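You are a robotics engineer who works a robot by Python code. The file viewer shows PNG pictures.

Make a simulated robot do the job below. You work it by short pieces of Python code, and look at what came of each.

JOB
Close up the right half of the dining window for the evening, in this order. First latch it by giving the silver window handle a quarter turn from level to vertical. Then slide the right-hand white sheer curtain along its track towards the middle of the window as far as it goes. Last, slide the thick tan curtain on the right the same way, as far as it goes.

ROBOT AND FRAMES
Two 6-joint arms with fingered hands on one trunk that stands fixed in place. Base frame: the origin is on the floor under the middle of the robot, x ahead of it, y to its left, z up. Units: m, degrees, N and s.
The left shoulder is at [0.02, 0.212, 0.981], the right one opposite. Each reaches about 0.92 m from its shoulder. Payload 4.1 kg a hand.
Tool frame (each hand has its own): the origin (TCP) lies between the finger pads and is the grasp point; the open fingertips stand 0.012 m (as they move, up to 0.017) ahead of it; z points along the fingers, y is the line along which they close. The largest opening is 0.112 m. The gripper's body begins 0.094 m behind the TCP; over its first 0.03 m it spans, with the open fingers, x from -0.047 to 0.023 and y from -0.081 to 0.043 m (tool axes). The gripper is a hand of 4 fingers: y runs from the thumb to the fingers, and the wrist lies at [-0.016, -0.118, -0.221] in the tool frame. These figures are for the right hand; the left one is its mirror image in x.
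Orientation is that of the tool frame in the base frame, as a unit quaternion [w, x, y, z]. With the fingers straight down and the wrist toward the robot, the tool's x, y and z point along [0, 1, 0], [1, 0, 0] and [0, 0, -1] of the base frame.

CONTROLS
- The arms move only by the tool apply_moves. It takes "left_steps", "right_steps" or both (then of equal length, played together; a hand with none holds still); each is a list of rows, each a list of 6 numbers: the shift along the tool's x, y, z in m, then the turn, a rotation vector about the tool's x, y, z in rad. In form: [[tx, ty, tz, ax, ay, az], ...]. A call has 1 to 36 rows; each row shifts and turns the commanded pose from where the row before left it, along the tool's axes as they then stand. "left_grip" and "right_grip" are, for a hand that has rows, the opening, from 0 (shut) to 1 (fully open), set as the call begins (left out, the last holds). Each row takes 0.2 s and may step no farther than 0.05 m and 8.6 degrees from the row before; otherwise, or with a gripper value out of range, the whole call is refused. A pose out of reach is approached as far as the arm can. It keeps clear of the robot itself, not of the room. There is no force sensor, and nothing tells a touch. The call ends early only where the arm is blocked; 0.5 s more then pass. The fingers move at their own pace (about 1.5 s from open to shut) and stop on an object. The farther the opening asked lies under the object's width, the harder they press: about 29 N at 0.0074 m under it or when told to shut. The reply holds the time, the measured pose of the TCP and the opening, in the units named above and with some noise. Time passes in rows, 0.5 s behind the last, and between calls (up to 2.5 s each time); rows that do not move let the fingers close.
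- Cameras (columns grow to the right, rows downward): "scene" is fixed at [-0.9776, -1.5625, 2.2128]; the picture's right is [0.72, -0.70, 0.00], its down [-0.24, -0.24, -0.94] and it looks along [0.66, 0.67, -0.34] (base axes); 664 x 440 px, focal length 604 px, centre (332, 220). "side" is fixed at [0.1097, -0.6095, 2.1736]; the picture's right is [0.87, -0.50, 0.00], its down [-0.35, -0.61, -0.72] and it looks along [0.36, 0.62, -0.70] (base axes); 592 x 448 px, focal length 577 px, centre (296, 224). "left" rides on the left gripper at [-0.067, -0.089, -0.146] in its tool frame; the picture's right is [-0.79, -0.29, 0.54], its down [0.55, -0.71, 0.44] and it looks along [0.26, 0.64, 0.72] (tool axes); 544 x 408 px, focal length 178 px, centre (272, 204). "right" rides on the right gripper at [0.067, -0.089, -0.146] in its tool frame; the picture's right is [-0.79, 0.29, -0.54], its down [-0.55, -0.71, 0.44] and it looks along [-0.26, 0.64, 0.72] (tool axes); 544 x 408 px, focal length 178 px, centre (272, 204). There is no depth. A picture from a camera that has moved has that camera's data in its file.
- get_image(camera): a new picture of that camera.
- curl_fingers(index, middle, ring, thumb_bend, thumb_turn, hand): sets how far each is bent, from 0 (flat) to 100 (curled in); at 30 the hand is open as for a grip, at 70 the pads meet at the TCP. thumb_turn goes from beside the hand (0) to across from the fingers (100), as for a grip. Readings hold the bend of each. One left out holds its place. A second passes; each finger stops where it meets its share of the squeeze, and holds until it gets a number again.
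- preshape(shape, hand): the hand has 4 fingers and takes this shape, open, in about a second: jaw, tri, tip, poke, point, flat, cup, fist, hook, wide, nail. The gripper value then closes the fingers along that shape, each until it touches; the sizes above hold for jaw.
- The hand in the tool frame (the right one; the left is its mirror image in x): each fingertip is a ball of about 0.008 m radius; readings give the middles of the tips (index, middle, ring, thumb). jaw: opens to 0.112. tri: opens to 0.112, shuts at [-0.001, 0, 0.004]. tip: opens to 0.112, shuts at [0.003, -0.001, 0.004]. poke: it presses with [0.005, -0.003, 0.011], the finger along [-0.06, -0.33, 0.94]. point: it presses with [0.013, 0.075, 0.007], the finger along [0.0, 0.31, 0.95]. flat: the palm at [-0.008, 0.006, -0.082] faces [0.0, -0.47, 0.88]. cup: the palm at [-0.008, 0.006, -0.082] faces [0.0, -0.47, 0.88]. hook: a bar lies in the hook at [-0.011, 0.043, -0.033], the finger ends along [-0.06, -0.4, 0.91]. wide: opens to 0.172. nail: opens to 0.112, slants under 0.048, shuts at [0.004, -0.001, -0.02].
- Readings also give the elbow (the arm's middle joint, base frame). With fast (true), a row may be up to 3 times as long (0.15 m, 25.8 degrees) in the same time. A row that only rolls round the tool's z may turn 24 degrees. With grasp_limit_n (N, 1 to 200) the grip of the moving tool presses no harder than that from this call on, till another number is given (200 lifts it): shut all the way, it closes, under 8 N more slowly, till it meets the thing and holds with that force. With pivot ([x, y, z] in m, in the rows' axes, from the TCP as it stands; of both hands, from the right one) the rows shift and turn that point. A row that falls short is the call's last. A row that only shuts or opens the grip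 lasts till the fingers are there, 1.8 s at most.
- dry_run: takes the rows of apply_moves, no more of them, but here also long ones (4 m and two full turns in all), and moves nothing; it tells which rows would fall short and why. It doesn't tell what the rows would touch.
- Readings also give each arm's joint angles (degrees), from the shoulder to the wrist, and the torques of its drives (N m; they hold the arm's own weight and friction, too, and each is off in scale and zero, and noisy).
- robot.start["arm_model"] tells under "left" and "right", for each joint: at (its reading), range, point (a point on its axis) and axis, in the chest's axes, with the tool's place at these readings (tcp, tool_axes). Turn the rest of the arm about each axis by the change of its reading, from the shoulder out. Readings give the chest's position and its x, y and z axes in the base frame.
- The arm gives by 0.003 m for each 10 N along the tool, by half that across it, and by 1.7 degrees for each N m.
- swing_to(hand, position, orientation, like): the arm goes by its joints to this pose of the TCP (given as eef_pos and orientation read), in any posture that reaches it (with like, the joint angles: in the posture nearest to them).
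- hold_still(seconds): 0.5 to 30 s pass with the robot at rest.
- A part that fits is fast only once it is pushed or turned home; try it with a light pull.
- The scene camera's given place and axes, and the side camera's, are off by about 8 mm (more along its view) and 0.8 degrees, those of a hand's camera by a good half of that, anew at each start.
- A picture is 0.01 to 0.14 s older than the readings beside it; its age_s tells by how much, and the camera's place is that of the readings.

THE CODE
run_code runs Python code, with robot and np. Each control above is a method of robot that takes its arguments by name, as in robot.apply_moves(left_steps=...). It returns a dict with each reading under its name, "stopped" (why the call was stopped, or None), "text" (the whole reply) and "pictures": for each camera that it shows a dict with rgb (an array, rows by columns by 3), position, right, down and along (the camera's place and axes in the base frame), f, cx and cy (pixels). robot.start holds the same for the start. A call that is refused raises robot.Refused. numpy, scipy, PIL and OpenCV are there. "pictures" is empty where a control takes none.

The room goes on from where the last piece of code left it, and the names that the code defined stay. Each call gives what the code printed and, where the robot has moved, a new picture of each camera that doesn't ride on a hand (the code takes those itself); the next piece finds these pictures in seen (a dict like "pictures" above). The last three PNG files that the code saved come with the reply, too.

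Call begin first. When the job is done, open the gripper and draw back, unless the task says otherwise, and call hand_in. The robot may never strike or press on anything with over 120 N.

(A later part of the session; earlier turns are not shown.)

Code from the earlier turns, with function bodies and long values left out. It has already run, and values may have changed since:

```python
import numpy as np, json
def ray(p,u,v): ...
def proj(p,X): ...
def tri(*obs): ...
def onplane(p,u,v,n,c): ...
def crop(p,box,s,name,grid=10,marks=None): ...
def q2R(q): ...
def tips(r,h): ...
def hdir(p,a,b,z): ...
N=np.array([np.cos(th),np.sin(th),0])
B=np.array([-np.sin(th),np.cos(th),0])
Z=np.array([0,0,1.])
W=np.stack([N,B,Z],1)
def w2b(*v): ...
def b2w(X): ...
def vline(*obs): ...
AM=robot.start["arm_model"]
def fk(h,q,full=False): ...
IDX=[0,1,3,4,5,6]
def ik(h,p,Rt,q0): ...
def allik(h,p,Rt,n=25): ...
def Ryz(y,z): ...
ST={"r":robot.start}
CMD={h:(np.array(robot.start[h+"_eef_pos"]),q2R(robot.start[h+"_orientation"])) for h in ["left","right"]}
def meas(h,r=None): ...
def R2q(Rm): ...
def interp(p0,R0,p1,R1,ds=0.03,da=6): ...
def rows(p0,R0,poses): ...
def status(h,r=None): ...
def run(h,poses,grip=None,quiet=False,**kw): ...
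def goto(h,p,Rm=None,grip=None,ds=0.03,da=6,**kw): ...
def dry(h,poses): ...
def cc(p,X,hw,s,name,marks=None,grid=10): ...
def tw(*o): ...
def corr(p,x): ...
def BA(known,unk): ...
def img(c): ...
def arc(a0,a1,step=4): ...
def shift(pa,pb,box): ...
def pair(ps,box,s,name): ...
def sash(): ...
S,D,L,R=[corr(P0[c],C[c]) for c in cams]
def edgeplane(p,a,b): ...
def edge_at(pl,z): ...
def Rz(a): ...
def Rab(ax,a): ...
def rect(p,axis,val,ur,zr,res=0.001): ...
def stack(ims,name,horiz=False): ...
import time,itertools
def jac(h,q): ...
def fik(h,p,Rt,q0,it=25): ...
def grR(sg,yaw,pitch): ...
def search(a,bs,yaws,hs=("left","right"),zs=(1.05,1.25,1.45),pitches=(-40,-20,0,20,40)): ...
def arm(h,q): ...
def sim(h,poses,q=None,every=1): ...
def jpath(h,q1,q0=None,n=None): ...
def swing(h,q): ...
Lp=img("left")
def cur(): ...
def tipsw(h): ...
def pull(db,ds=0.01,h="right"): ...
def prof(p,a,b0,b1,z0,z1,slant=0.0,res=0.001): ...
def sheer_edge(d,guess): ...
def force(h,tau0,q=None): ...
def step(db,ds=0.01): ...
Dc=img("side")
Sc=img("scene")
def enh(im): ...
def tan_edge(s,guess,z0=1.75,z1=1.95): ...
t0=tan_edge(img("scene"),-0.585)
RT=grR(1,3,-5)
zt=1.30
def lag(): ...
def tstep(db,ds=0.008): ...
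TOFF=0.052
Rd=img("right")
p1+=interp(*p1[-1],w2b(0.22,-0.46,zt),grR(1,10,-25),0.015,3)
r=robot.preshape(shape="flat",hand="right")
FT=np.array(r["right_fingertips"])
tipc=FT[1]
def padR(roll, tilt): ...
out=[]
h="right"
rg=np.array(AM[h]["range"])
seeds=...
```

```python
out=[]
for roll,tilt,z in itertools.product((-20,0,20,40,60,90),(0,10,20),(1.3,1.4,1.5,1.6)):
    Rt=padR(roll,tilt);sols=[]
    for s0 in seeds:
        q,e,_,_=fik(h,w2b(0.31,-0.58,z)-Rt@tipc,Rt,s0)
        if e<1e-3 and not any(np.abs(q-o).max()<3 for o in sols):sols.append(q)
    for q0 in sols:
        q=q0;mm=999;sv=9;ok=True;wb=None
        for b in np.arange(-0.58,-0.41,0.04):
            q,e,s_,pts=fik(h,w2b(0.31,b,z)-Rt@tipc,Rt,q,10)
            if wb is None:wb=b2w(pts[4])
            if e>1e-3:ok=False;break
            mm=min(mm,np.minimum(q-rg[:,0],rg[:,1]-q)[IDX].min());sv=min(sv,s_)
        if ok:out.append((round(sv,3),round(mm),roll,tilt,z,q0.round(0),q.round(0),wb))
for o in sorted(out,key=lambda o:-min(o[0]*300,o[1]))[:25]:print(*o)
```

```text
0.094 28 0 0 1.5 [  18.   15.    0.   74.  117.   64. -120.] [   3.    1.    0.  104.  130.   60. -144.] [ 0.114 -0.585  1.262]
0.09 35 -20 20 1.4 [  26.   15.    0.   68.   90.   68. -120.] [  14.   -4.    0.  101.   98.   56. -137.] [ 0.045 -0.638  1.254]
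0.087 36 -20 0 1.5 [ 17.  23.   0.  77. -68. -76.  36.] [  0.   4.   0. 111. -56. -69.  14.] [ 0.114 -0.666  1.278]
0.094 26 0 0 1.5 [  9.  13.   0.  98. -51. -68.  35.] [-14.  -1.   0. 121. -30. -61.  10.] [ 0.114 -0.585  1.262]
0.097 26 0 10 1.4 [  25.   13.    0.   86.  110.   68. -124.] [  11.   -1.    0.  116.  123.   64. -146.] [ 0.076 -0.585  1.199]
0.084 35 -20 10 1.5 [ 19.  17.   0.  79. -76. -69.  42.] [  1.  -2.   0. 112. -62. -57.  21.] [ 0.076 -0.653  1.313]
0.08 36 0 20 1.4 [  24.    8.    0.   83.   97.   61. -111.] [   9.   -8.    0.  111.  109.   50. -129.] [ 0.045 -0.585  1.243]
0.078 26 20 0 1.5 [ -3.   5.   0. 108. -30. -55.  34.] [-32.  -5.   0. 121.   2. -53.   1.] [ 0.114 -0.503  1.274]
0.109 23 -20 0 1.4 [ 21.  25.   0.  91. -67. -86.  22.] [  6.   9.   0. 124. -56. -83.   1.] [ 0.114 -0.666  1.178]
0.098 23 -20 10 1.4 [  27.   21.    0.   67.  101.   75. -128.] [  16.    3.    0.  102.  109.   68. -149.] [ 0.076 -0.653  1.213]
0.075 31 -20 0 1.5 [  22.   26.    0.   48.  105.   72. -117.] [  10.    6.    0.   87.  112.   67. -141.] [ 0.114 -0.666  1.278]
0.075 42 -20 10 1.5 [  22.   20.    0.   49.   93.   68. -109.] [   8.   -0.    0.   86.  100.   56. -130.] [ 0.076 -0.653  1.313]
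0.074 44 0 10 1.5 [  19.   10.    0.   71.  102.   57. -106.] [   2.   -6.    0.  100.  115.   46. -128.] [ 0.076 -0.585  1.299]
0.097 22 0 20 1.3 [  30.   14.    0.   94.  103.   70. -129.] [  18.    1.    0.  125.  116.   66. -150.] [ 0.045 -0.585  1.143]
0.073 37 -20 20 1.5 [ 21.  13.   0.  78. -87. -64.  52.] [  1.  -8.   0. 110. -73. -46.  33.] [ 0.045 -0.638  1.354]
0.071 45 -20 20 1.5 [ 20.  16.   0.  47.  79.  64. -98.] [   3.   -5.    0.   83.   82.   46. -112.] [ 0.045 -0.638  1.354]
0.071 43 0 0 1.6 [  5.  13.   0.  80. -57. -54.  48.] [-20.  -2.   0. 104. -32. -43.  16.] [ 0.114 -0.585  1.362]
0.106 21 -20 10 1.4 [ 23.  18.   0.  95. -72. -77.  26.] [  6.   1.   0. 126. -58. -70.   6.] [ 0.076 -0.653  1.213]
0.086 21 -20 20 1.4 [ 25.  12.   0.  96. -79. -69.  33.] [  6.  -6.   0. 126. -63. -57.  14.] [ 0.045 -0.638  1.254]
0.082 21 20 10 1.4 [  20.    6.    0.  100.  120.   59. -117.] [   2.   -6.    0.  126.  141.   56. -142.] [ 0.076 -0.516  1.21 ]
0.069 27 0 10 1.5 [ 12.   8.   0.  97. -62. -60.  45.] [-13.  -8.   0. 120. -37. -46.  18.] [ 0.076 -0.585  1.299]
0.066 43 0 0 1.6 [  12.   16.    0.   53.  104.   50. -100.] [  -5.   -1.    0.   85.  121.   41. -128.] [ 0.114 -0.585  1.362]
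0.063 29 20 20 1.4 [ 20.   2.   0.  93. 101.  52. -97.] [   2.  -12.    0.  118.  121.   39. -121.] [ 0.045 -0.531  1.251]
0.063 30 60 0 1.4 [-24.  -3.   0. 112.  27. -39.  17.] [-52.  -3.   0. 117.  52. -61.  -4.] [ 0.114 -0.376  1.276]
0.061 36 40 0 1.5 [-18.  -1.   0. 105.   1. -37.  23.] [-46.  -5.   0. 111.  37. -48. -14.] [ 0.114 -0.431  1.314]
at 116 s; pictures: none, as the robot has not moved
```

```python
RP=padR(0,10);zp=1.45
def tcp_for(a,b,z=zp,Rt=RP):return w2b(a,b,z)-Rt@tipc
qt,e,_,_=fik("right",tcp_for(0.26,-0.56),RP,[22,11,0,78,106,62,-115]);print(qt,e)
qm=[-26,-22,0,90,-5,45,-25]
pj=jpath("right",qm)+jpath("right",qt,q0=qm)
q=np.array(ST["r"]["right_joint angles"])
for i,(p,Rm) in enumerate(pj):
    q,e,sv,pts=fik("right",p,Rm,q)
    if i%4==0 or i==len(pj)-1:print(i,q.round(0),round(sv,3),"tipmax a",max(b2w(p+Rm@t)[0] for t in FT),"tip",b2w(p+Rm@tipc),"wr",b2w(pts[4]),"cam",b2w(p+Rm@[.067,-.089,-.146]))
print(len(pj))
```

```text
[  26.682    4.081    0.      87.839  106.948   67.876 -115.571] 5.910008264039224e-05
0 [-43. -15.   0. 117. -76.  54.  -2.] 0.091 tipmax a 0.3129 tip [ 0.313 -0.417  1.322] wr [ 0.048 -0.289  1.415] cam [ 0.082 -0.312  1.306]
4 [-40. -16.   0. 112. -64.  53.  -6.] 0.088 tipmax a 0.3011 tip [ 0.301 -0.43   1.319] wr [ 0.034 -0.32   1.427] cam [ 0.071 -0.323  1.317]
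8 [-37. -18.   0. 108. -52.  51. -10.] 0.081 tipmax a 0.2907 tip [ 0.291 -0.435  1.326] wr [ 0.017 -0.346  1.436] cam [ 0.06  -0.33   1.329]
12 [-34. -19.   0. 103. -40.  50. -13.] 0.072 tipmax a 0.2812 tip [ 0.281 -0.434  1.341] wr [-0.003 -0.369  1.442] cam [ 0.048 -0.336  1.343]
16 [-32. -20.   0.  99. -29.  48. -17.] 0.062 tipmax a 0.2712 tip [ 0.271 -0.43   1.368] wr [-0.024 -0.388  1.447] cam [ 0.035 -0.339  1.36 ]
20 [-29. -21.   0.  94. -17.  47. -21.] 0.053 tipmax a 0.2587 tip [ 0.259 -0.426  1.404] wr [-0.045 -0.402  1.451] cam [ 0.021 -0.34   1.378]
24 [-26. -22.   0.  90.  -5.  45. -25.] 0.043 tipmax a 0.2415 tip [ 0.241 -0.421  1.45 ] wr [-0.067 -0.411  1.455] cam [ 0.006 -0.34   1.399]
28 [-20. -19.   0.  90.   7.  47. -35.] 0.049 tipmax a 0.2628 tip [ 0.263 -0.41   1.413] wr [-0.044 -0.424  1.436] cam [ 0.02  -0.345  1.38 ]
32 [-15. -17.   0.  90.  19.  50. -44.] 0.056 tipmax a 0.2796 tip [ 0.28  -0.398  1.387] wr [-0.025 -0.438  1.415] cam [ 0.032 -0.351  1.362]
36 [ -9. -14.   0.  89.  30.  52. -54.] 0.065 tipmax a 0.293 tip [ 0.293 -0.39   1.372] wr [-0.008 -0.452  1.393] cam [ 0.043 -0.359  1.345]
40 [ -4. -11.   0.  89.  42.  55. -63.] 0.075 tipmax a 0.3033 tip [ 0.303 -0.387  1.368] wr [ 0.005 -0.467  1.37 ] cam [ 0.053 -0.369  1.33 ]
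44 [  2.  -8.   0.  89.  54.  57. -73.] 0.085 tipmax a 0.3102 tip [ 0.31  -0.394  1.374] wr [ 0.016 -0.482  1.347] cam [ 0.064 -0.381  1.316]
48 [  7.  -6.   0.  89.  66.  59. -82.] 0.093 tipmax a 0.3127 tip [ 0.313 -0.411  1.387] wr [ 0.024 -0.499  1.324] cam [ 0.074 -0.396  1.302]
52 [ 13.  -3.   0.  88.  77.  62. -92.] 0.098 tipmax a 0.3092 tip [ 0.309 -0.441  1.405] wr [ 0.029 -0.516  1.301] cam [ 0.085 -0.415  1.29 ]
56 [  18.   -0.    0.   88.   89.   64. -101.] 0.101 tipmax a 0.2974 tip [ 0.297 -0.481  1.425] wr [ 0.03  -0.534  1.28 ] cam [ 0.094 -0.437  1.279]
60 [  24.    3.    0.   88.  101.   67. -111.] 0.103 tipmax a 0.2754 tip [ 0.275 -0.532  1.443] wr [ 0.029 -0.554  1.259] cam [ 0.102 -0.465  1.27 ]
62 [  27.    4.    0.   88.  107.   68. -116.] 0.104 tipmax a 0.26 tip [ 0.26 -0.56  1.45] wr [ 0.026 -0.565  1.249] cam [ 0.105 -0.481  1.265]
63
at 116 s; pictures: none, as the robot has not moved
```

```python
qt1,e,_,_=fik("right",tcp_for(0.235,-0.50),RP,qt)
pj1=jpath("right",qm);pj2=jpath("right",qt1,q0=qm)
print(max(b2w(p+Rm@tipc)[0] for p,Rm in pj2),[b2w(p+Rm@tipc)[:2] for p,Rm in pj2[::5]])
r=robot.dry_run(right_steps=rows(*CMD["right"],pj1));print(r["text"])
if "every row" in r["text"]:
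    run("right",pj1)
    pj2=pj2+interp(*pj2[-1],tcp_for(0.26,-0.56),RP,0.02)
    r=robot.dry_run(right_steps=rows(*CMD["right"],pj2[1::2]));print(r["text"])
    if "every row" in r["text"]:run("right",pj2)
print(tipsw("right"),"tan",tan_edge(img("scene"),-0.477),"sheer",sheer_edge(img("side"),0.0))
Rd=img("right");crop(Rd,(0,0,544,408),2,"a.png",grid=20)
Ld=img("left");crop(Ld,(280,0,544,220),4,"b.png",grid=20)
```

```text
0.2869 [array([ 0.246, -0.417]), array([ 0.265, -0.396]), array([ 0.276, -0.376]), array([ 0.284, -0.362]), array([ 0.287, -0.363]), array([ 0.284, -0.381]), array([ 0.273, -0.419]), array([ 0.249, -0.474])]
every row is in reach
right fingertips at the last pose, as now bent (base frame): [[0.411, -0.201, 1.439], [0.436, -0.217, 1.451], [0.441, -0.247, 1.451], [0.343, -0.195, 1.42]]
right t 121.6 w [ 0.165 -0.425  1.357] err(w) [ 0.001 -0.002  0.003] rot err [-0.3  0.1 -0.1] open 0.0 q [-26.2, -21.4, 0.0, 88.8, -5.2, 45.8, -25.0] tq [0.08, 2.42, -0.14, -4.6, -0.23, -1.44, 0.11] stopped None
every row is in reach
right fingertips at the last pose, as now bent (base frame): [[0.508, -0.302, 1.44], [0.529, -0.321, 1.45], [0.539, -0.348, 1.441], [0.467, -0.297, 1.4]]
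right t 130.9 w [ 0.265 -0.551  1.329] err(w) [ 0.    -0.003  0.001] rot err [ 0.1 -0.   0.1] open 0.0 q [26.7, 4.3, 0.0, 87.0, 106.7, 67.8, -114.9] tq [-3.41, -12.18, -0.29, -4.86, 1.73, 0.42, 0.06] stopped None
[array([ 0.256, -0.534,  1.438]), array([ 0.264, -0.562,  1.449]), array([ 0.256, -0.59 ,  1.44 ]), array([ 0.225, -0.507,  1.398])] tan -0.477 sheer 0.005
at 131 s; pictures: scene, side, a.png, b.png
```

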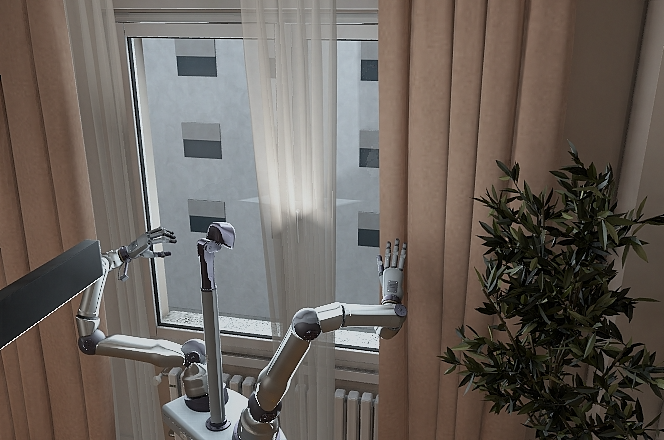

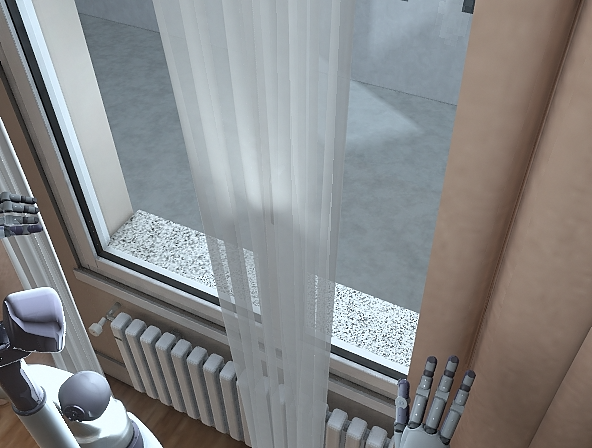

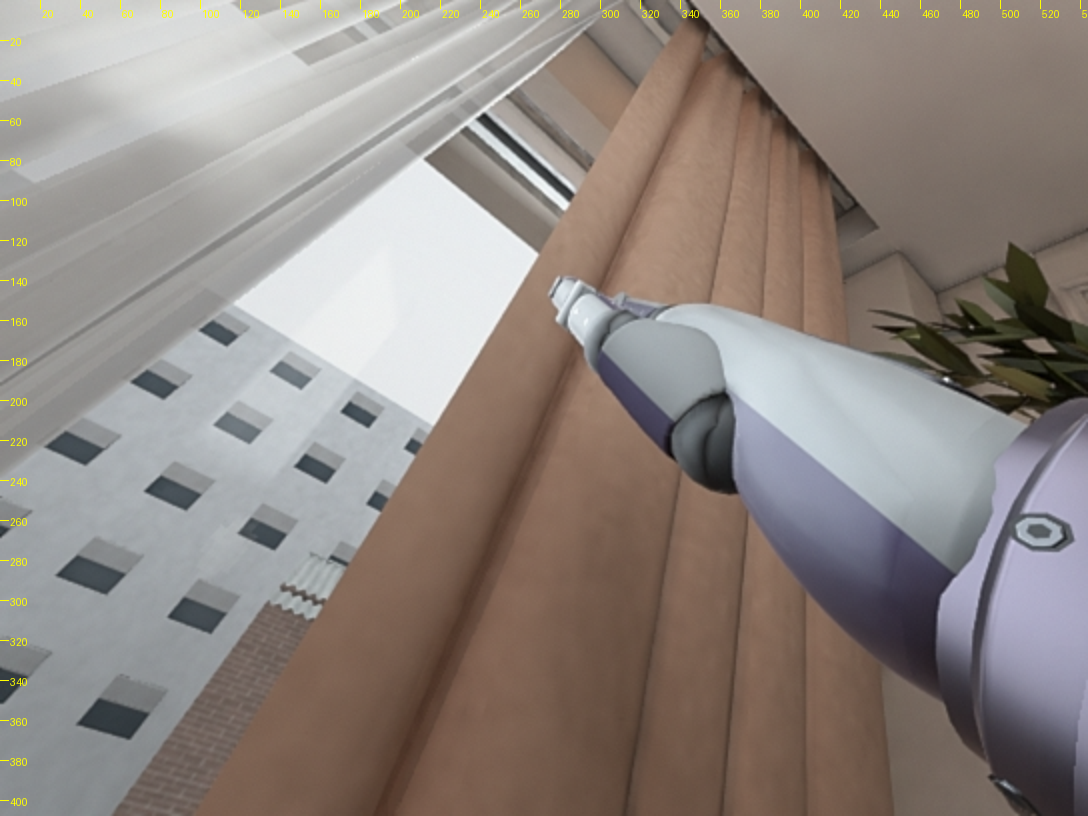

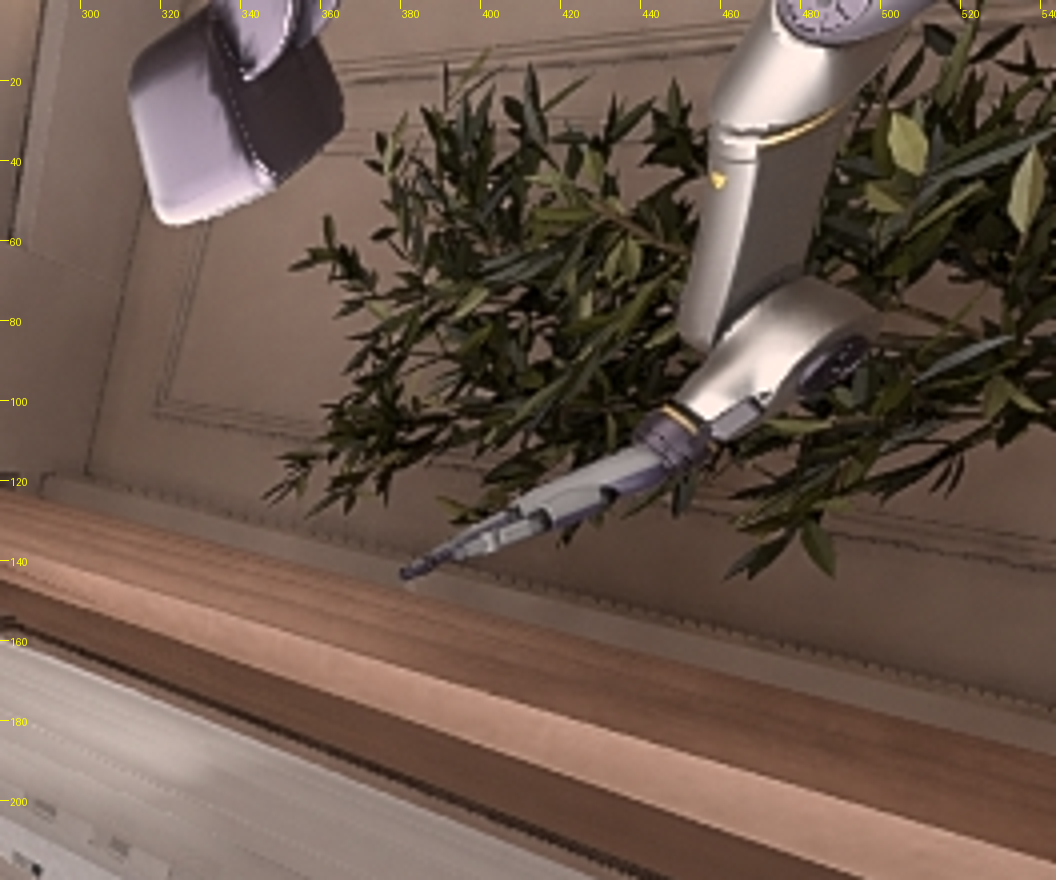

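```python
r=robot.curl_fingers(index=9,middle=4,ring=9,hand="right");ST["r"]=r
print(tipsw("right"),r["right_bend"])
goto("right",tcp_for(0.28,-0.57),ds=0.01)
e0=lag();print(tipsw("right"))
for i in range(12):
    r=goto("right",CMD["right"][0]+N*0.003,quiet=True);e=lag()-e0;tw_=tipsw("right")
    print(e,r["right_joint torques"],r["right_bend"],[float(t[0]) for t in tw_[:3]])
    if e[0]<-0.0025:break
```

```text
[array([ 0.266, -0.536,  1.426]), array([ 0.268, -0.562,  1.443]), array([ 0.266, -0.589,  1.427]), array([ 0.225, -0.507,  1.398])] [9.0, 4.0, 9.0, 72.0, 5.0]
right t 132.9 w [ 0.286 -0.558  1.328] err(w) [0.002 0.    0.001] rot err [ 0.1  0.1 -0.1] open 0.042 q [24.4, 7.1, 0.0, 83.8, 106.9, 65.5, -115.1] tq [-3.0, -12.76, -0.26, -4.91, 1.74, 0.56, 0.06] stopped None
[array([ 0.287, -0.543,  1.426]), array([ 0.289, -0.57 ,  1.441]), array([ 0.287, -0.596,  1.427]), array([ 0.246, -0.514,  1.398])]
[ 0.    -0.001  0.001] [-3.78, -12.05, -0.14, -5.38, 1.73, 0.42, 0.07] [8.0, 4.0, 9.0, 73.0, 6.0] [0.2899, 0.2916, 0.2901]
[-0.001 -0.001 -0.001] [-3.75, -12.07, -0.15, -5.28, 1.68, 0.44, 0.09] [8.0, 4.0, 9.0, 73.0, 6.0] [0.2923, 0.294, 0.2924]
[-0.    -0.002  0.   ] [-3.78, -12.31, -0.1, -5.19, 1.65, 0.52, 0.1] [8.0, 4.0, 9.0, 73.0, 6.0] [0.2957, 0.2973, 0.2957]
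[ 0.    -0.003 -0.   ] [-3.75, -12.79, -0.16, -5.07, 1.69, 0.45, 0.07] [8.0, 4.0, 9.0, 73.0, 6.0] [0.2988, 0.3007, 0.2992]
[0.    0.    0.001] [-3.83, -12.4, -0.1, -5.39, 1.73, 0.43, 0.06] [8.0, 4.0, 9.0, 73.0, 6.0] [0.3023, 0.3041, 0.3027]
[ 0.    -0.001 -0.001] [-3.95, -12.56, -0.11, -5.46, 1.72, 0.44, 0.06] [8.0, 4.0, 9.0, 73.0, 6.0] [0.3049, 0.3067, 0.3052]
[-0.001 -0.001 -0.001] [-3.86, -12.52, -0.21, -5.35, 1.68, 0.5, 0.08] [8.0, 4.0, 9.0, 73.0, 6.0] [0.3066, 0.3084, 0.3069]
[-0.001  0.     0.   ] [-4.01, -12.51, -0.16, -5.38, 1.71, 0.46, 0.07] [8.0, 4.0, 9.0, 73.0, 6.0] [0.3097, 0.3114, 0.3099]
[-0.001 -0.001 -0.001] [-3.86, -12.67, -0.27, -4.93, 1.71, 0.48, 0.05] [8.0, 4.0, 9.0, 73.0, 6.0] [0.3124, 0.3141, 0.3126]
[-0.001 -0.001  0.   ] [-3.84, -12.85, -0.19, -5.23, 1.72, 0.46, 0.07] [8.0, 4.0, 9.0, 73.0, 6.0] [0.316, 0.3178, 0.3164]
[ 0.    -0.001  0.002] [-4.25, -12.71, -0.23, -5.03, 1.73, 0.48, 0.06] [8.0, 4.0, 9.0, 73.0, 6.0] [0.3198, 0.3215, 0.3201]
[-0.001 -0.001  0.001] [-4.31, -12.27, -0.12, -4.95, 1.65, 0.61, 0.04] [8.0, 4.0, 9.0, 73.0, 6.0] [0.3216, 0.3242, 0.3218]
at 139 s; pictures: scene, side
```

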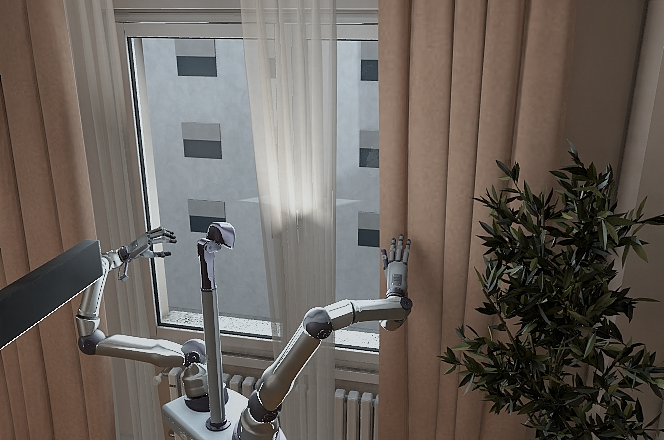

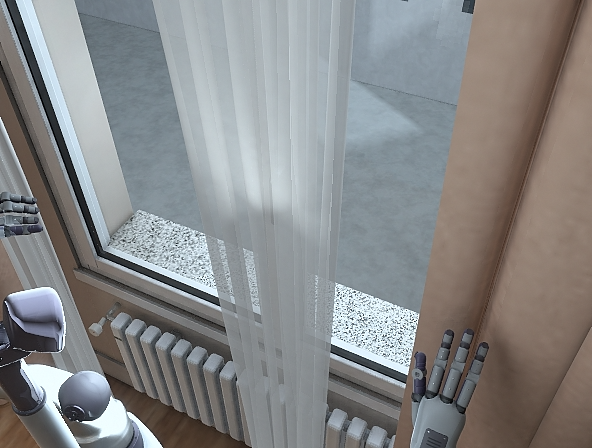

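```python
for i in range(10):
    r=goto("right",CMD["right"][0]+N*0.0025,quiet=True);e=lag()-e0;tw_=tipsw("right");tq=r["right_joint torques"]
    print(e,tq,r["right_bend"],[float(t[0]) for t in tw_[:3]])
    if e[0]<-0.003 or abs(tq[4]-1.7)>0.6 or abs(tq[5]-0.48)>0.6:break
```

```text
[-0.003 -0.001  0.001] [-5.09, -11.34, -0.2, -4.57, 1.48, 0.2, 0.1] [8.0, 4.0, 9.0, 73.0, 6.0] [0.3213, 0.3237, 0.3215]
[-0.003 -0.002  0.002] [-5.2, -11.76, -0.27, -5.37, 1.86, 0.04, 0.14] [8.0, 4.0, 9.0, 73.0, 6.0] [0.3225, 0.3246, 0.3227]
at 140 s; pictures: scene, side
```

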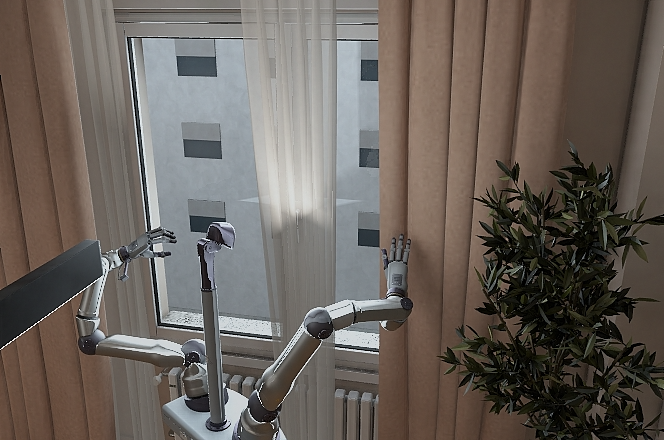

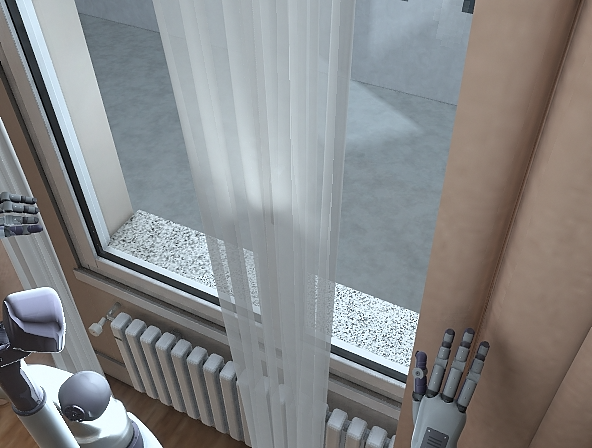

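```python
r=goto("right",CMD["right"][0]+N*0.006,ds=0.003);print(tipsw("right"),r["right_bend"])
TE=[tan_edge(img("scene"),-0.477)]
def dstep(db,ds=0.008):
    r,w,e=step(db,ds);te=tan_edge(img("scene"),TE[-1]+db/2);TE.append(te);t=tipsw("right")
    print("tip",t[1],"lag",e,"tan",te,"rel",round(te-t[1][1],3),"tq",r["right_joint torques"],r["right_bend"][:3],r["stopped"])
    return r,e,te
dstep(0.02);dstep(0.02)
```

```text
right t 141.5 w [ 0.327 -0.559  1.33 ] err(w) [-0.005 -0.001  0.003] rot err [-0.2 -2.5 -0.6] open 0.042 q [20.0, 11.9, 0.0, 81.4, 111.4, 62.8, -120.8] tq [-7.54, -10.54, -0.29, -5.3, 1.74, -0.38, 0.18] stopped None
[array([ 0.319, -0.543,  1.432]), array([ 0.325, -0.57 ,  1.444]), array([ 0.323, -0.597,  1.428]), array([ 0.284, -0.514,  1.397])] [5.0, 4.0, 9.0, 73.0, 6.0]
tip [ 0.324 -0.556  1.445] lag [-0.004 -0.004  0.002] tan -0.462 rel 0.094 tq [-9.0, -12.09, -0.25, -6.05, 1.13, 0.88, -0.05] [6.0, 3.0, 7.0] None
tip [ 0.324 -0.535  1.446] lag [-0.003 -0.003  0.004] tan -0.443 rel 0.092 tq [-9.12, -9.6, -0.18, -5.77, 0.92, 0.64, -0.12] [8.0, 4.0, 7.0] None
at 144 s; pictures: scene, side
```

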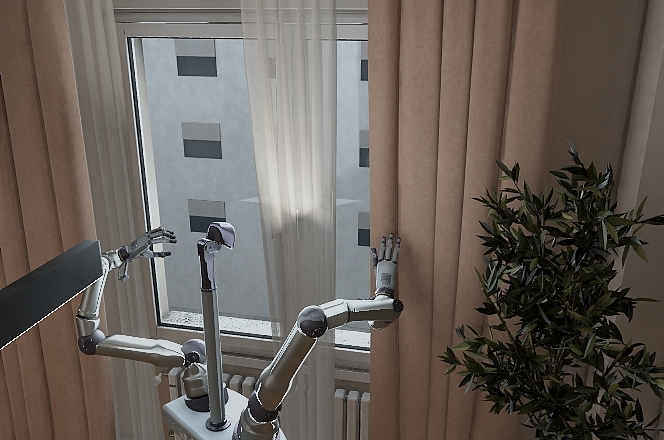

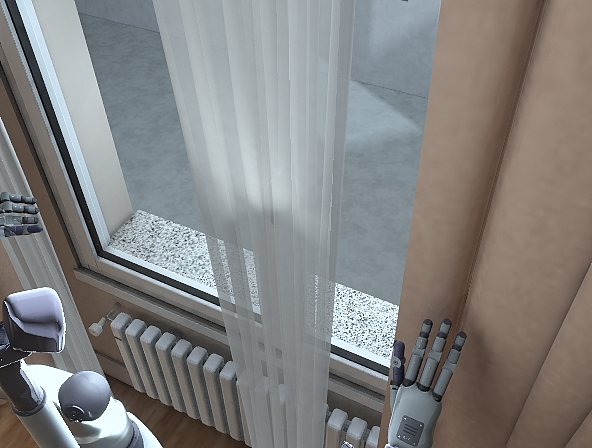

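```python
for i in range(6):
    r,e,te=dstep(0.02,0.01)
    if r["stopped"] or TE[-1]-TE[-2]<0.008 or abs(e[1])>0.009:break
print("sheer",sheer_edge(img("side"),0.0),ST["r"]["right_joint angles"])
```

```text
tip [ 0.324 -0.514  1.445] lag [-0.003 -0.003  0.004] tan -0.422 rel 0.092 tq [-7.98, -8.98, -0.2, -5.4, 0.69, 0.58, -0.02] [7.0, 3.0, 8.0] None
tip [ 0.325 -0.494  1.446] lag [-0.004 -0.003  0.004] tan -0.402 rel 0.092 tq [-6.89, -7.17, -0.24, -4.69, 0.43, 0.36, -0.04] [8.0, 4.0, 9.0] None
tip [ 0.324 -0.473  1.447] lag [-0.004 -0.003  0.004] tan -0.382 rel 0.091 tq [-6.48, -7.36, -0.27, -5.41, 0.8, 0.63, -0.12] [8.0, 3.0, 8.0] None
tip [ 0.324 -0.455  1.446] lag [-0.004 -0.003  0.004] tan -0.363 rel 0.092 tq [-6.73, -6.65, -0.19, -4.89, 0.82, 0.53, -0.12] [8.0, 3.0, 8.0] None
tip [ 0.325 -0.433  1.446] lag [-0.002 -0.003  0.003] tan -0.343 rel 0.09 tq [-5.88, -5.68, -0.19, -5.69, 0.78, 0.62, -0.12] [8.0, 3.0, 7.0] None
tip [ 0.325 -0.414  1.448] lag [-0.003 -0.003  0.005] tan -0.322 rel 0.092 tq [-5.2, -4.13, -0.23, -4.9, 0.75, 0.31, -0.08] [8.0, 3.0, 8.0] None
sheer 0.004 [4.7, -2.2, 0.0, 109.8, 126.4, 56.1, -143.3]
at 149 s; pictures: scene, side
```

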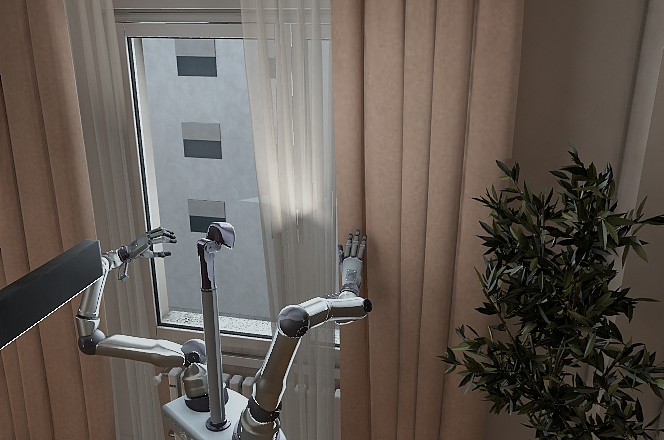

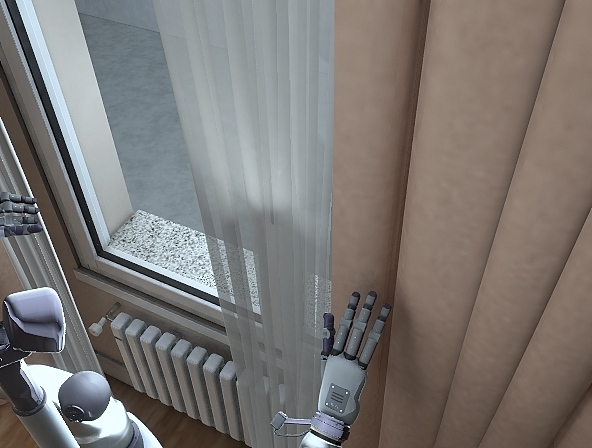

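```python
Apress=b2w(CMD["right"][0])[0];print(Apress)
def setw(a=None,b=None):
    w=W.T@CMD["right"][0]
    return w2b(w[0] if a is None else a,w[1] if b is None else b,w[2])
goto("right",setw(a=Apress-0.05),ds=0.012)
print("tan",tan_edge(img("scene"),TE[-1]))
goto("right",setw(b=-0.56),ds=0.03)
goto("right",setw(a=Apress-0.025),ds=0.01)
for a in np.arange(Apress-0.02,Apress+0.001,0.005):
    r=goto("right",setw(a=a),quiet=True);e=lag();tq=r["right_joint torques"]
    print(round(a,3),e,tq,r["right_bend"],[float(t[0]) for t in tipsw("right")[:3]])
    if e[0]<-0.005 or tq[5]<-0.5:break
print("tan",tan_edge(img("scene"),TE[-1]))
```

```text
0.3316
right t 150.4 w [ 0.285 -0.399  1.329] err(w) [ 0.004 -0.     0.001] rot err [ 0.   0.1 -0.1] open 0.042 q [9.0, -9.1, 0.0, 112.4, 118.7, 55.9, -135.0] tq [-1.69, -6.15, -0.1, -5.18, 1.42, 0.95, 0.15] stopped None
tan -0.322
right t 152.1 w [ 0.284 -0.56   1.33 ] err(w) [ 0.002 -0.     0.003] rot err [ 0.1 -0.   0.1] open 0.042 q [24.8, 7.1, 0.0, 83.6, 106.6, 65.7, -114.6] tq [-3.89, -12.83, -0.14, -4.93, 1.71, 0.42, 0.06] stopped None
right t 153.0 w [ 0.309 -0.56   1.328] err(w) [ 0.002 -0.     0.001] rot err [ 0.  -0.1  0.1] open 0.042 q [21.8, 9.4, 0.0, 81.6, 107.4, 62.9, -116.1] tq [-3.67, -13.11, -0.12, -4.88, 1.72, 0.6, 0.05] stopped None
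0.312 [ 0.001 -0.001  0.002] [-3.5, -12.5, -0.15, -5.19, 1.61, 0.56, 0.12] [8.0, 3.0, 9.0, 73.0, 6.0] [0.3123, 0.314, 0.3133]
0.317 [ 0.001 -0.     0.002] [-3.87, -13.05, -0.28, -5.31, 1.68, 0.58, 0.09] [8.0, 3.0, 9.0, 73.0, 6.0] [0.3178, 0.3196, 0.3189]
0.322 [ 0.001 -0.001  0.003] [-4.19, -12.26, -0.17, -5.06, 1.67, 0.58, 0.07] [8.0, 3.0, 9.0, 73.0, 6.0] [0.3224, 0.324, 0.3232]
0.327 [-0.003 -0.001  0.004] [-5.69, -12.02, -0.2, -5.06, 1.68, 0.11, 0.16] [6.0, 3.0, 9.0, 73.0, 6.0] [0.3202, 0.3236, 0.3237]
0.332 [-0.004 -0.001  0.003] [-6.93, -11.68, -0.21, -6.34, 2.04, -0.22, 0.21] [6.0, 3.0, 7.0, 73.0, 6.0] [0.3236, 0.3237, 0.3238]
tan -0.323
at 156 s; pictures: scene, side
```

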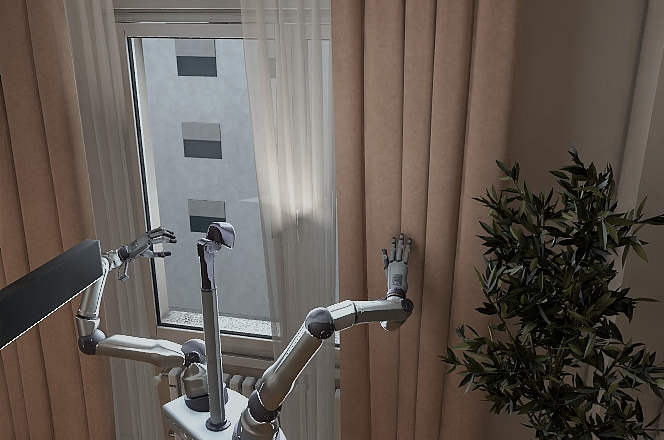

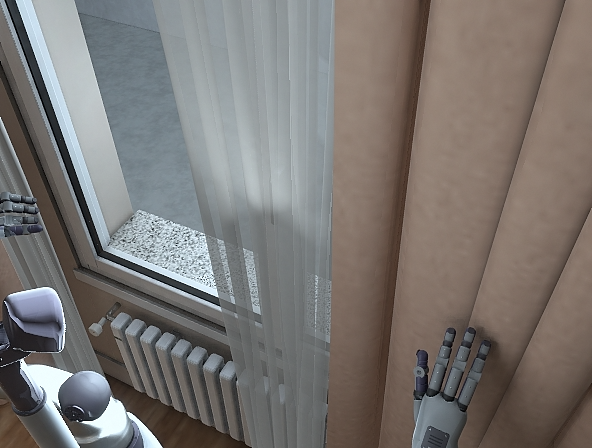

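```python
for i in range(8):
    r,e,te=dstep(0.02,0.01)
    if r["stopped"] or TE[-1]-TE[-2]<0.008 or abs(e[1])>0.009:break
print("travel",TE[-1]-t0,"sheer",sheer_edge(img("side"),0.0),ST["r"]["right_joint angles"])
```

```text
tip [ 0.325 -0.556  1.446] lag [-0.003 -0.003  0.002] tan -0.307 rel 0.249 tq [-8.38, -12.72, -0.24, -6.41, 1.47, 1.06, -0.05] [6.0, 2.0, 5.0] None
tip [ 0.325 -0.538  1.446] lag [-0.003 -0.004  0.002] tan -0.289 rel 0.249 tq [-8.47, -11.15, -0.25, -6.1, 1.18, 0.87, -0.08] [7.0, 2.0, 5.0] None
tip [ 0.324 -0.517  1.447] lag [-0.003 -0.004  0.004] tan -0.268 rel 0.249 tq [-7.52, -9.52, -0.13, -5.23, 0.64, 0.57, -0.17] [7.0, 2.0, 5.0] None
tip [ 0.324 -0.495  1.448] lag [-0.004 -0.002  0.004] tan -0.247 rel 0.248 tq [-6.76, -8.31, -0.21, -5.63, 0.85, 0.62, -0.13] [7.0, 2.0, 5.0] None
tip [ 0.326 -0.476  1.447] lag [-0.001 -0.003  0.002] tan -0.228 rel 0.248 tq [-7.23, -9.7, -0.19, -6.4, 1.35, 0.99, -0.01] [5.0, 1.0, 5.0] None
tip [ 0.325 -0.456  1.448] lag [-0.002 -0.003  0.002] tan -0.209 rel 0.247 tq [-6.28, -8.21, -0.23, -5.26, 0.77, 0.82, -0.08] [5.0, 1.0, 5.0] None
tip [ 0.324 -0.437  1.448] lag [-0.002 -0.005  0.003] tan -0.19 rel 0.247 tq [-5.96, -7.24, -0.18, -5.53, 1.14, 1.16, -0.15] [5.0, 1.0, 5.0] None
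tip [ 0.327 -0.415  1.449] lag [-0.001 -0.002  0.002] tan -0.169 rel 0.246 tq [-5.25, -6.58, -0.13, -5.24, 0.76, 0.76, -0.07] [4.0, 1.0, 5.0] None
travel 0.4119999999999999 sheer 0.001 [4.7, -2.2, 0.0, 109.3, 125.3, 55.1, -142.1]
at 163 s; pictures: scene, side
```

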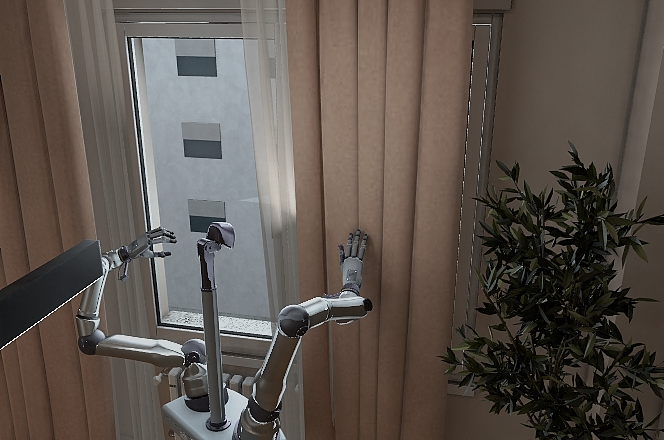

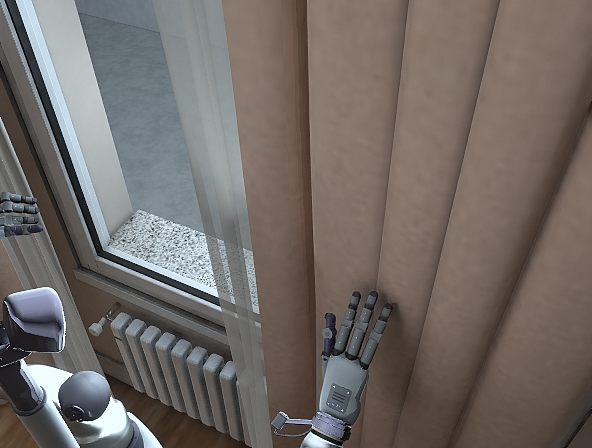

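```python
def restroke(b0=-0.56,extra=0.0):
    goto("right",setw(a=Apress-0.05),ds=0.012,quiet=True)
    r=robot.curl_fingers(index=9,middle=4,ring=9,hand="right");ST["r"]=r
    goto("right",setw(b=b0),ds=0.03,quiet=True)
    goto("right",setw(a=Apress-0.015),ds=0.01,quiet=True)
    r=goto("right",setw(a=Apress+extra),ds=0.003)
    print(r["right_bend"],[float(t[0]) for t in tipsw("right")[:3]],"tan",tan_edge(img("scene"),TE[-1]))
restroke()
for i in range(8):
    r,e,te=dstep(0.02,0.01)
    if r["stopped"] or TE[-1]-TE[-2]<0.008 or abs(e[1])>0.009:break
print("travel",TE[-1]-t0,"sheer",sheer_edge(img("side"),0.0),ST["r"]["right_joint angles"])
De=img("side")
stack([rect(p,"a",0.43,(0.1,-0.3),(1.55,1.65),0.0005) for p in (Dc,De)],"a.png")
```

```text
right t 170.0 w [ 0.328 -0.563  1.332] err(w) [-0.004 -0.003  0.004] rot err [-0.3 -2.6 -0.6] open 0.0417 q [20.2, 12.3, 0.0, 80.7, 111.4, 63.1, -120.7] tq [-7.53, -11.25, -0.24, -6.06, 2.26, -0.57, 0.22] stopped None
[6.0, 4.0, 9.0, 73.0, 6.0] [0.3204, 0.3255, 0.3233] tan -0.169
tip [ 0.324 -0.557  1.446] lag [-0.003 -0.005  0.003] tan -0.153 rel 0.404 tq [-10.15, -11.86, -0.21, -5.71, 1.27, 0.86, -0.08] [5.0, 3.0, 8.0] None
tip [ 0.325 -0.536  1.446] lag [-0.004 -0.005  0.003] tan -0.133 rel 0.403 tq [-9.04, -10.21, -0.24, -5.45, 0.89, 0.59, -0.02] [7.0, 3.0, 9.0] None
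tip [ 0.324 -0.523  1.447] lag [-0.003 -0.008  0.004] tan -0.132 rel 0.391 tq [-12.01, -9.07, -0.29, -3.13, -1.17, 2.11, -0.52] [8.0, 2.0, 9.0] None
travel 0.44899999999999995 sheer 0.0 [15.5, 5.9, 0.0, 92.9, 116.5, 59.8, -127.2]
at 173 s; pictures: scene, side, a.png
```

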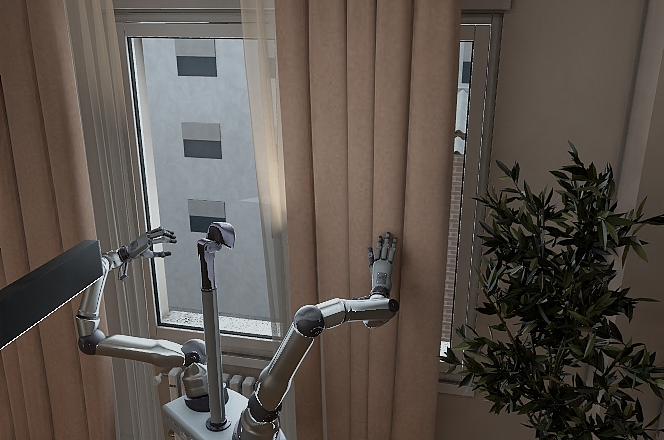

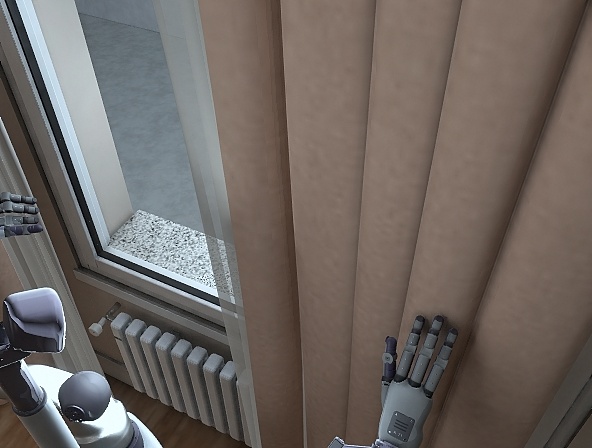

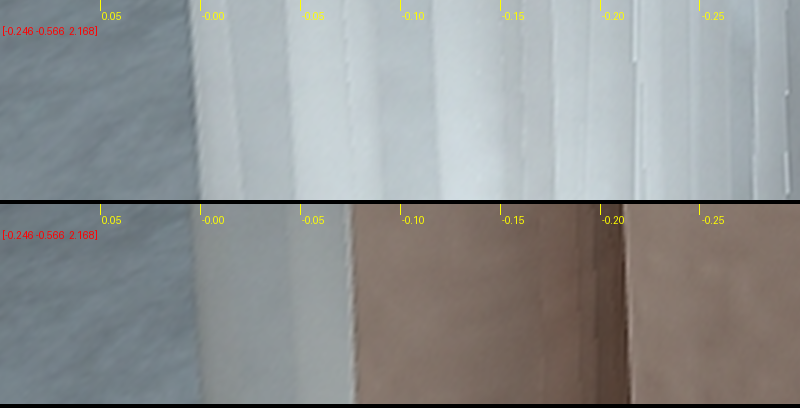

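```python
goto("right",setw(a=Apress+0.004),ds=0.002)
dstep(0.01,0.005);dstep(0.01,0.005)
print("travel",TE[-1]-t0)
```

```text
right t 173.6 w [ 0.33  -0.507  1.331] err(w) [-0.005 -0.007  0.004] rot err [ 2.1 -3.  -0.7] open 0.0425 q [15.4, 6.5, 0.0, 93.0, 117.4, 60.6, -128.2] tq [-12.03, -8.51, -0.25, -4.41, -0.58, 1.64, -0.54] stopped None
tip [ 0.324 -0.516  1.45 ] lag [-0.004 -0.009  0.004] tan -0.132 rel 0.384 tq [-13.57, -9.37, -0.22, -3.75, -1.64, 2.29, -0.73] [6.0, 1.0, 8.0] None
tip [ 0.322 -0.504  1.45 ] lag [-0.004 -0.007  0.003] tan -0.132 rel 0.372 tq [-11.71, -9.04, -0.19, -3.55, -1.31, 1.92, -0.63] [5.0, 0.0, 8.0] None
travel 0.44899999999999995
at 175 s; pictures: scene, side
```

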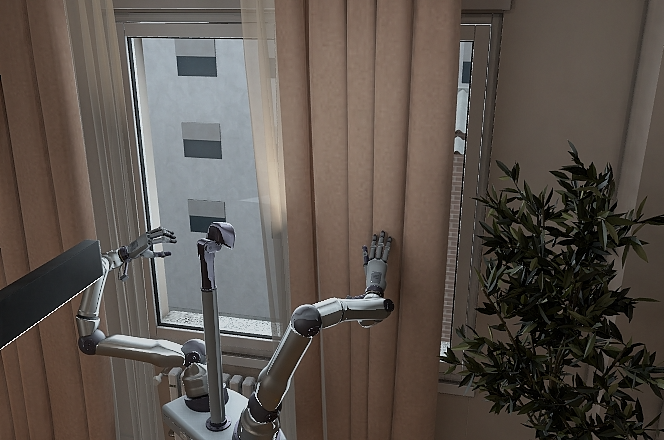

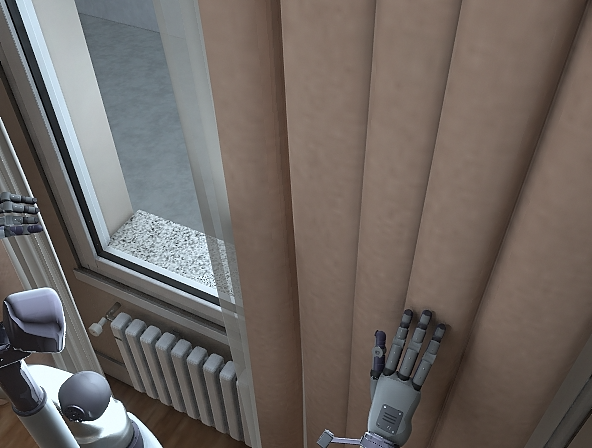

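```python
goto("right",setw(a=Apress-0.02),ds=0.004)
goto("right",setw(a=0.19),ds=0.02)
r=robot.preshape(shape="jaw",hand="right");ST["r"]=r
run("right",[CMD["right"]],grip=1.0,grasp_limit_n=200)
run("left",[CMD["left"]],grip=1.0)
r=robot.hold_still(seconds=3);ST["r"]=r
print(tipsw("right"),tipsw("left"))
Sf=img("scene");Df=img("side");Lf=img("left")
print("tan travel",tan_edge(Sf,TE[-1])-t0)
stack([rect(p,"a",0.43,(0.1,-0.2),(1.75,1.85),0.0005) for p in (Sc,Sf)]+[enh(rect(p,"a",0.43,(0.1,-0.06),(1.55,1.65),0.0005)) for p in (Dc,Df)],"a.png")
pv=w2b(0.538,-0.122,1.424)
crop(Lf,(0,0,544,408),2,"b.png",grid=20,marks=[pv,pv-Z*.123])
```

```text
right t 176.9 w [ 0.314 -0.481  1.329] err(w) [ 0.002 -0.001  0.002] rot err [ 0.1 -0.  -0.2] open 0.042 q [14.8, 1.7, 0.0, 96.7, 113.2, 58.9, -126.9] tq [-3.06, -9.74, -0.24, -5.03, 1.47, 0.6, 0.16] stopped None
right t 178.8 w [ 0.193 -0.48   1.327] err(w) [ 0.003 -0.     0.   ] rot err [ 0.  -0.1 -0.2] open 0.042 q [33.5, -10.4, 0.0, 104.2, 106.6, 74.9, -115.3] tq [-1.43, -7.13, -0.17, -4.73, 1.59, 0.52, 0.08] stopped None
right t 180.0 w [ 0.193 -0.48   1.328] err(w) [ 0.003 -0.     0.   ] rot err [ 0.1 -0.   0.1] open 0.1099 q [33.5, -10.4, 0.0, 104.1, 106.6, 74.8, -115.2] tq [-1.53, -7.74, -0.13, -4.93, 1.71, 0.5, 0.09] stopped None
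left t 185.2 w [0.279 0.303 1.345] err(w) [ 0.    -0.001 -0.001] rot err [ 0.1  0.2 -0.2] open 0.1066 q [-35.0, -72.8, 0.0, 100.0, 2.0, 53.9, -47.8] tq [3.96, 16.15, 0.36, -1.61, 0.18, -1.19, 0.14] stopped None
[array([ 0.207, -0.468,  1.389]), array([ 0.209, -0.491,  1.39 ]), array([ 0.204, -0.514,  1.391]), array([ 0.184, -0.48 ,  1.263])] [array([0.258, 0.265, 1.393]), array([0.275, 0.277, 1.403]), array([0.288, 0.291, 1.417]), array([0.295, 0.331, 1.289])]
tan travel 0.44899999999999995
at 188 s; pictures: scene, side, a.png, b.png
```

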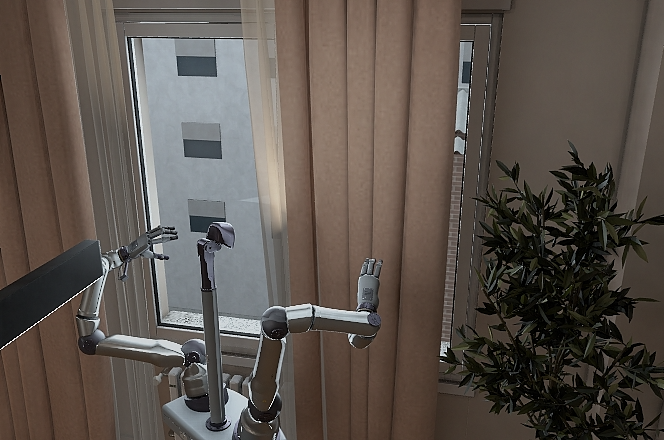

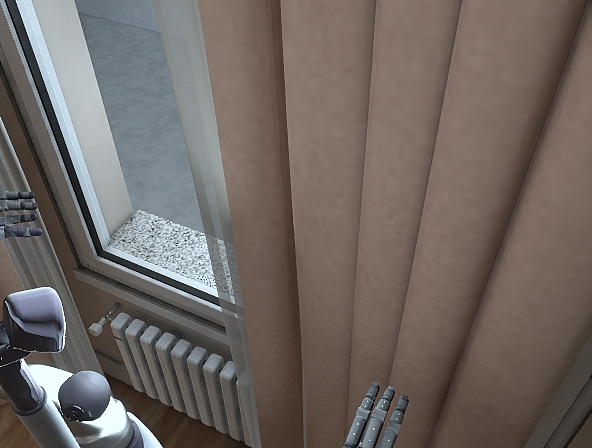

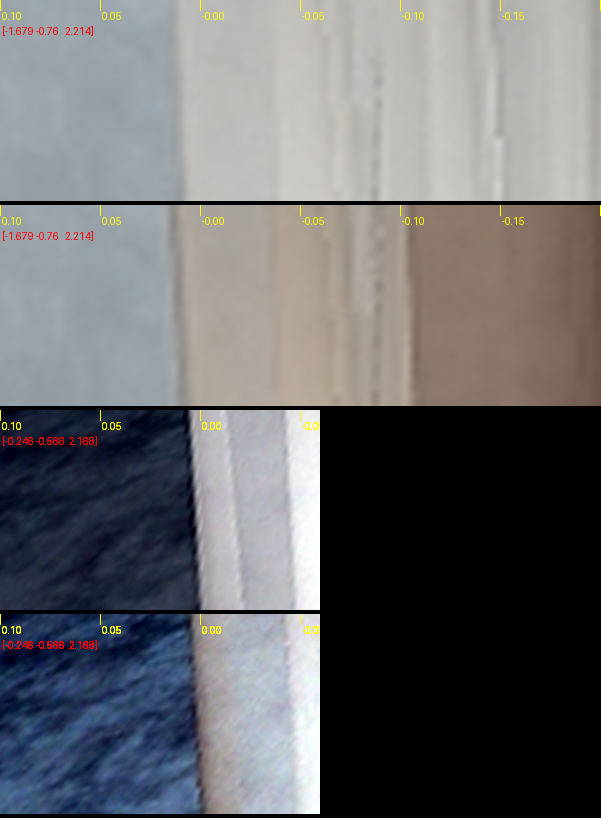

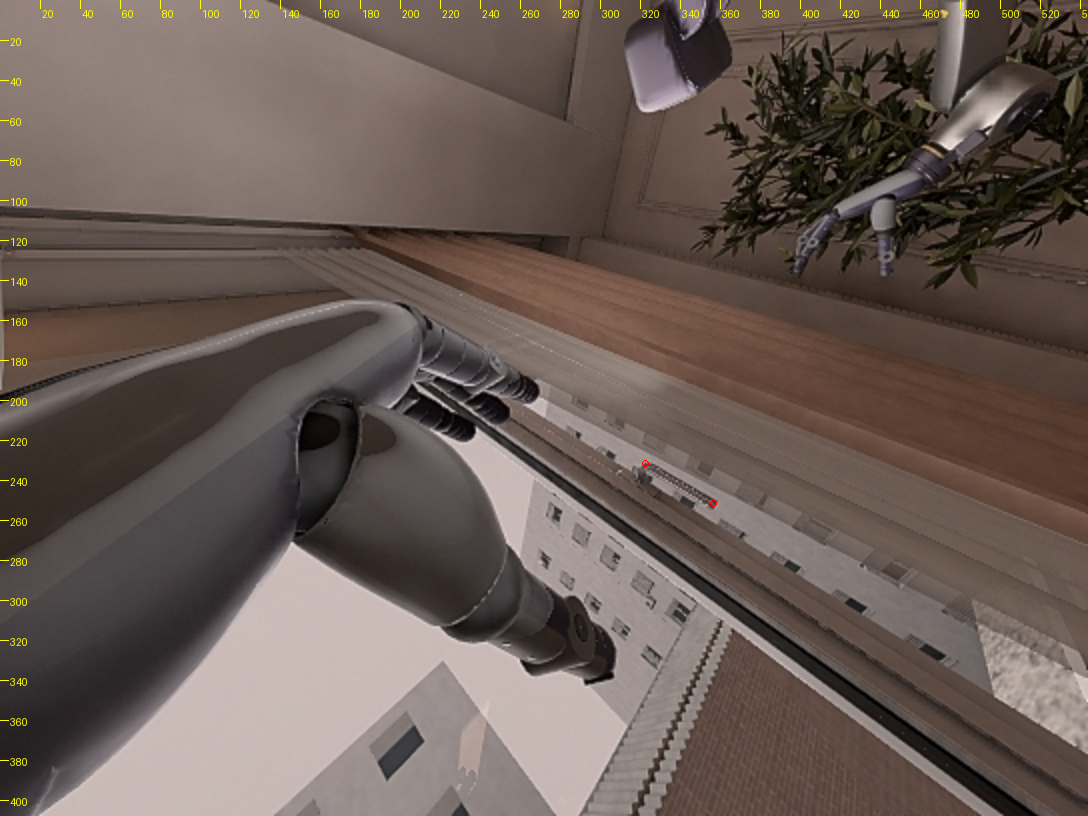

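```python
print("plant",shift(S,Sf,(520,150,660,420)),"left curtains",shift(S,Sf,(5,10,112,200)),"left sash",shift(S,Sf,(120,20,230,110)))
pair([Lp,Lf],(295,205,385,275),6,"a.png")
```

```text
plant [-0.005  0.007] left curtains [-0.118 -0.034] left sash [ 0.006 -0.012]
at 188 s; pictures: a.png
```

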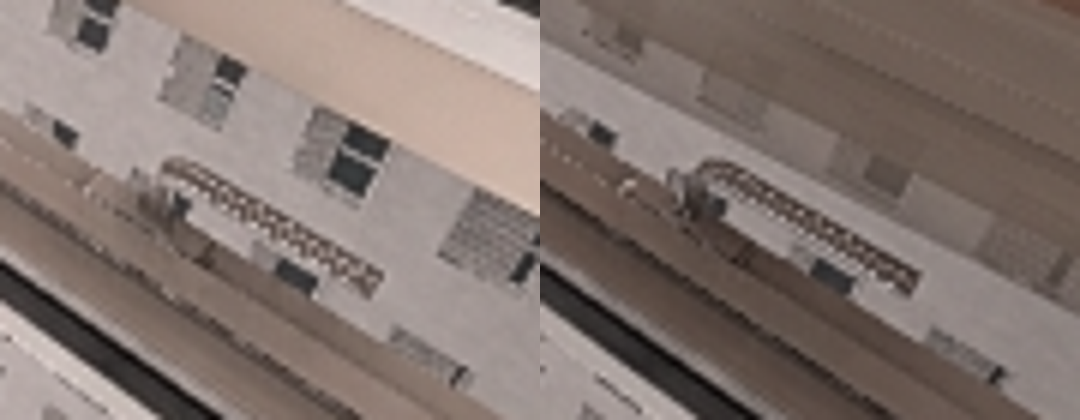

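Request:
hand_in()

```text
Handed in.
```

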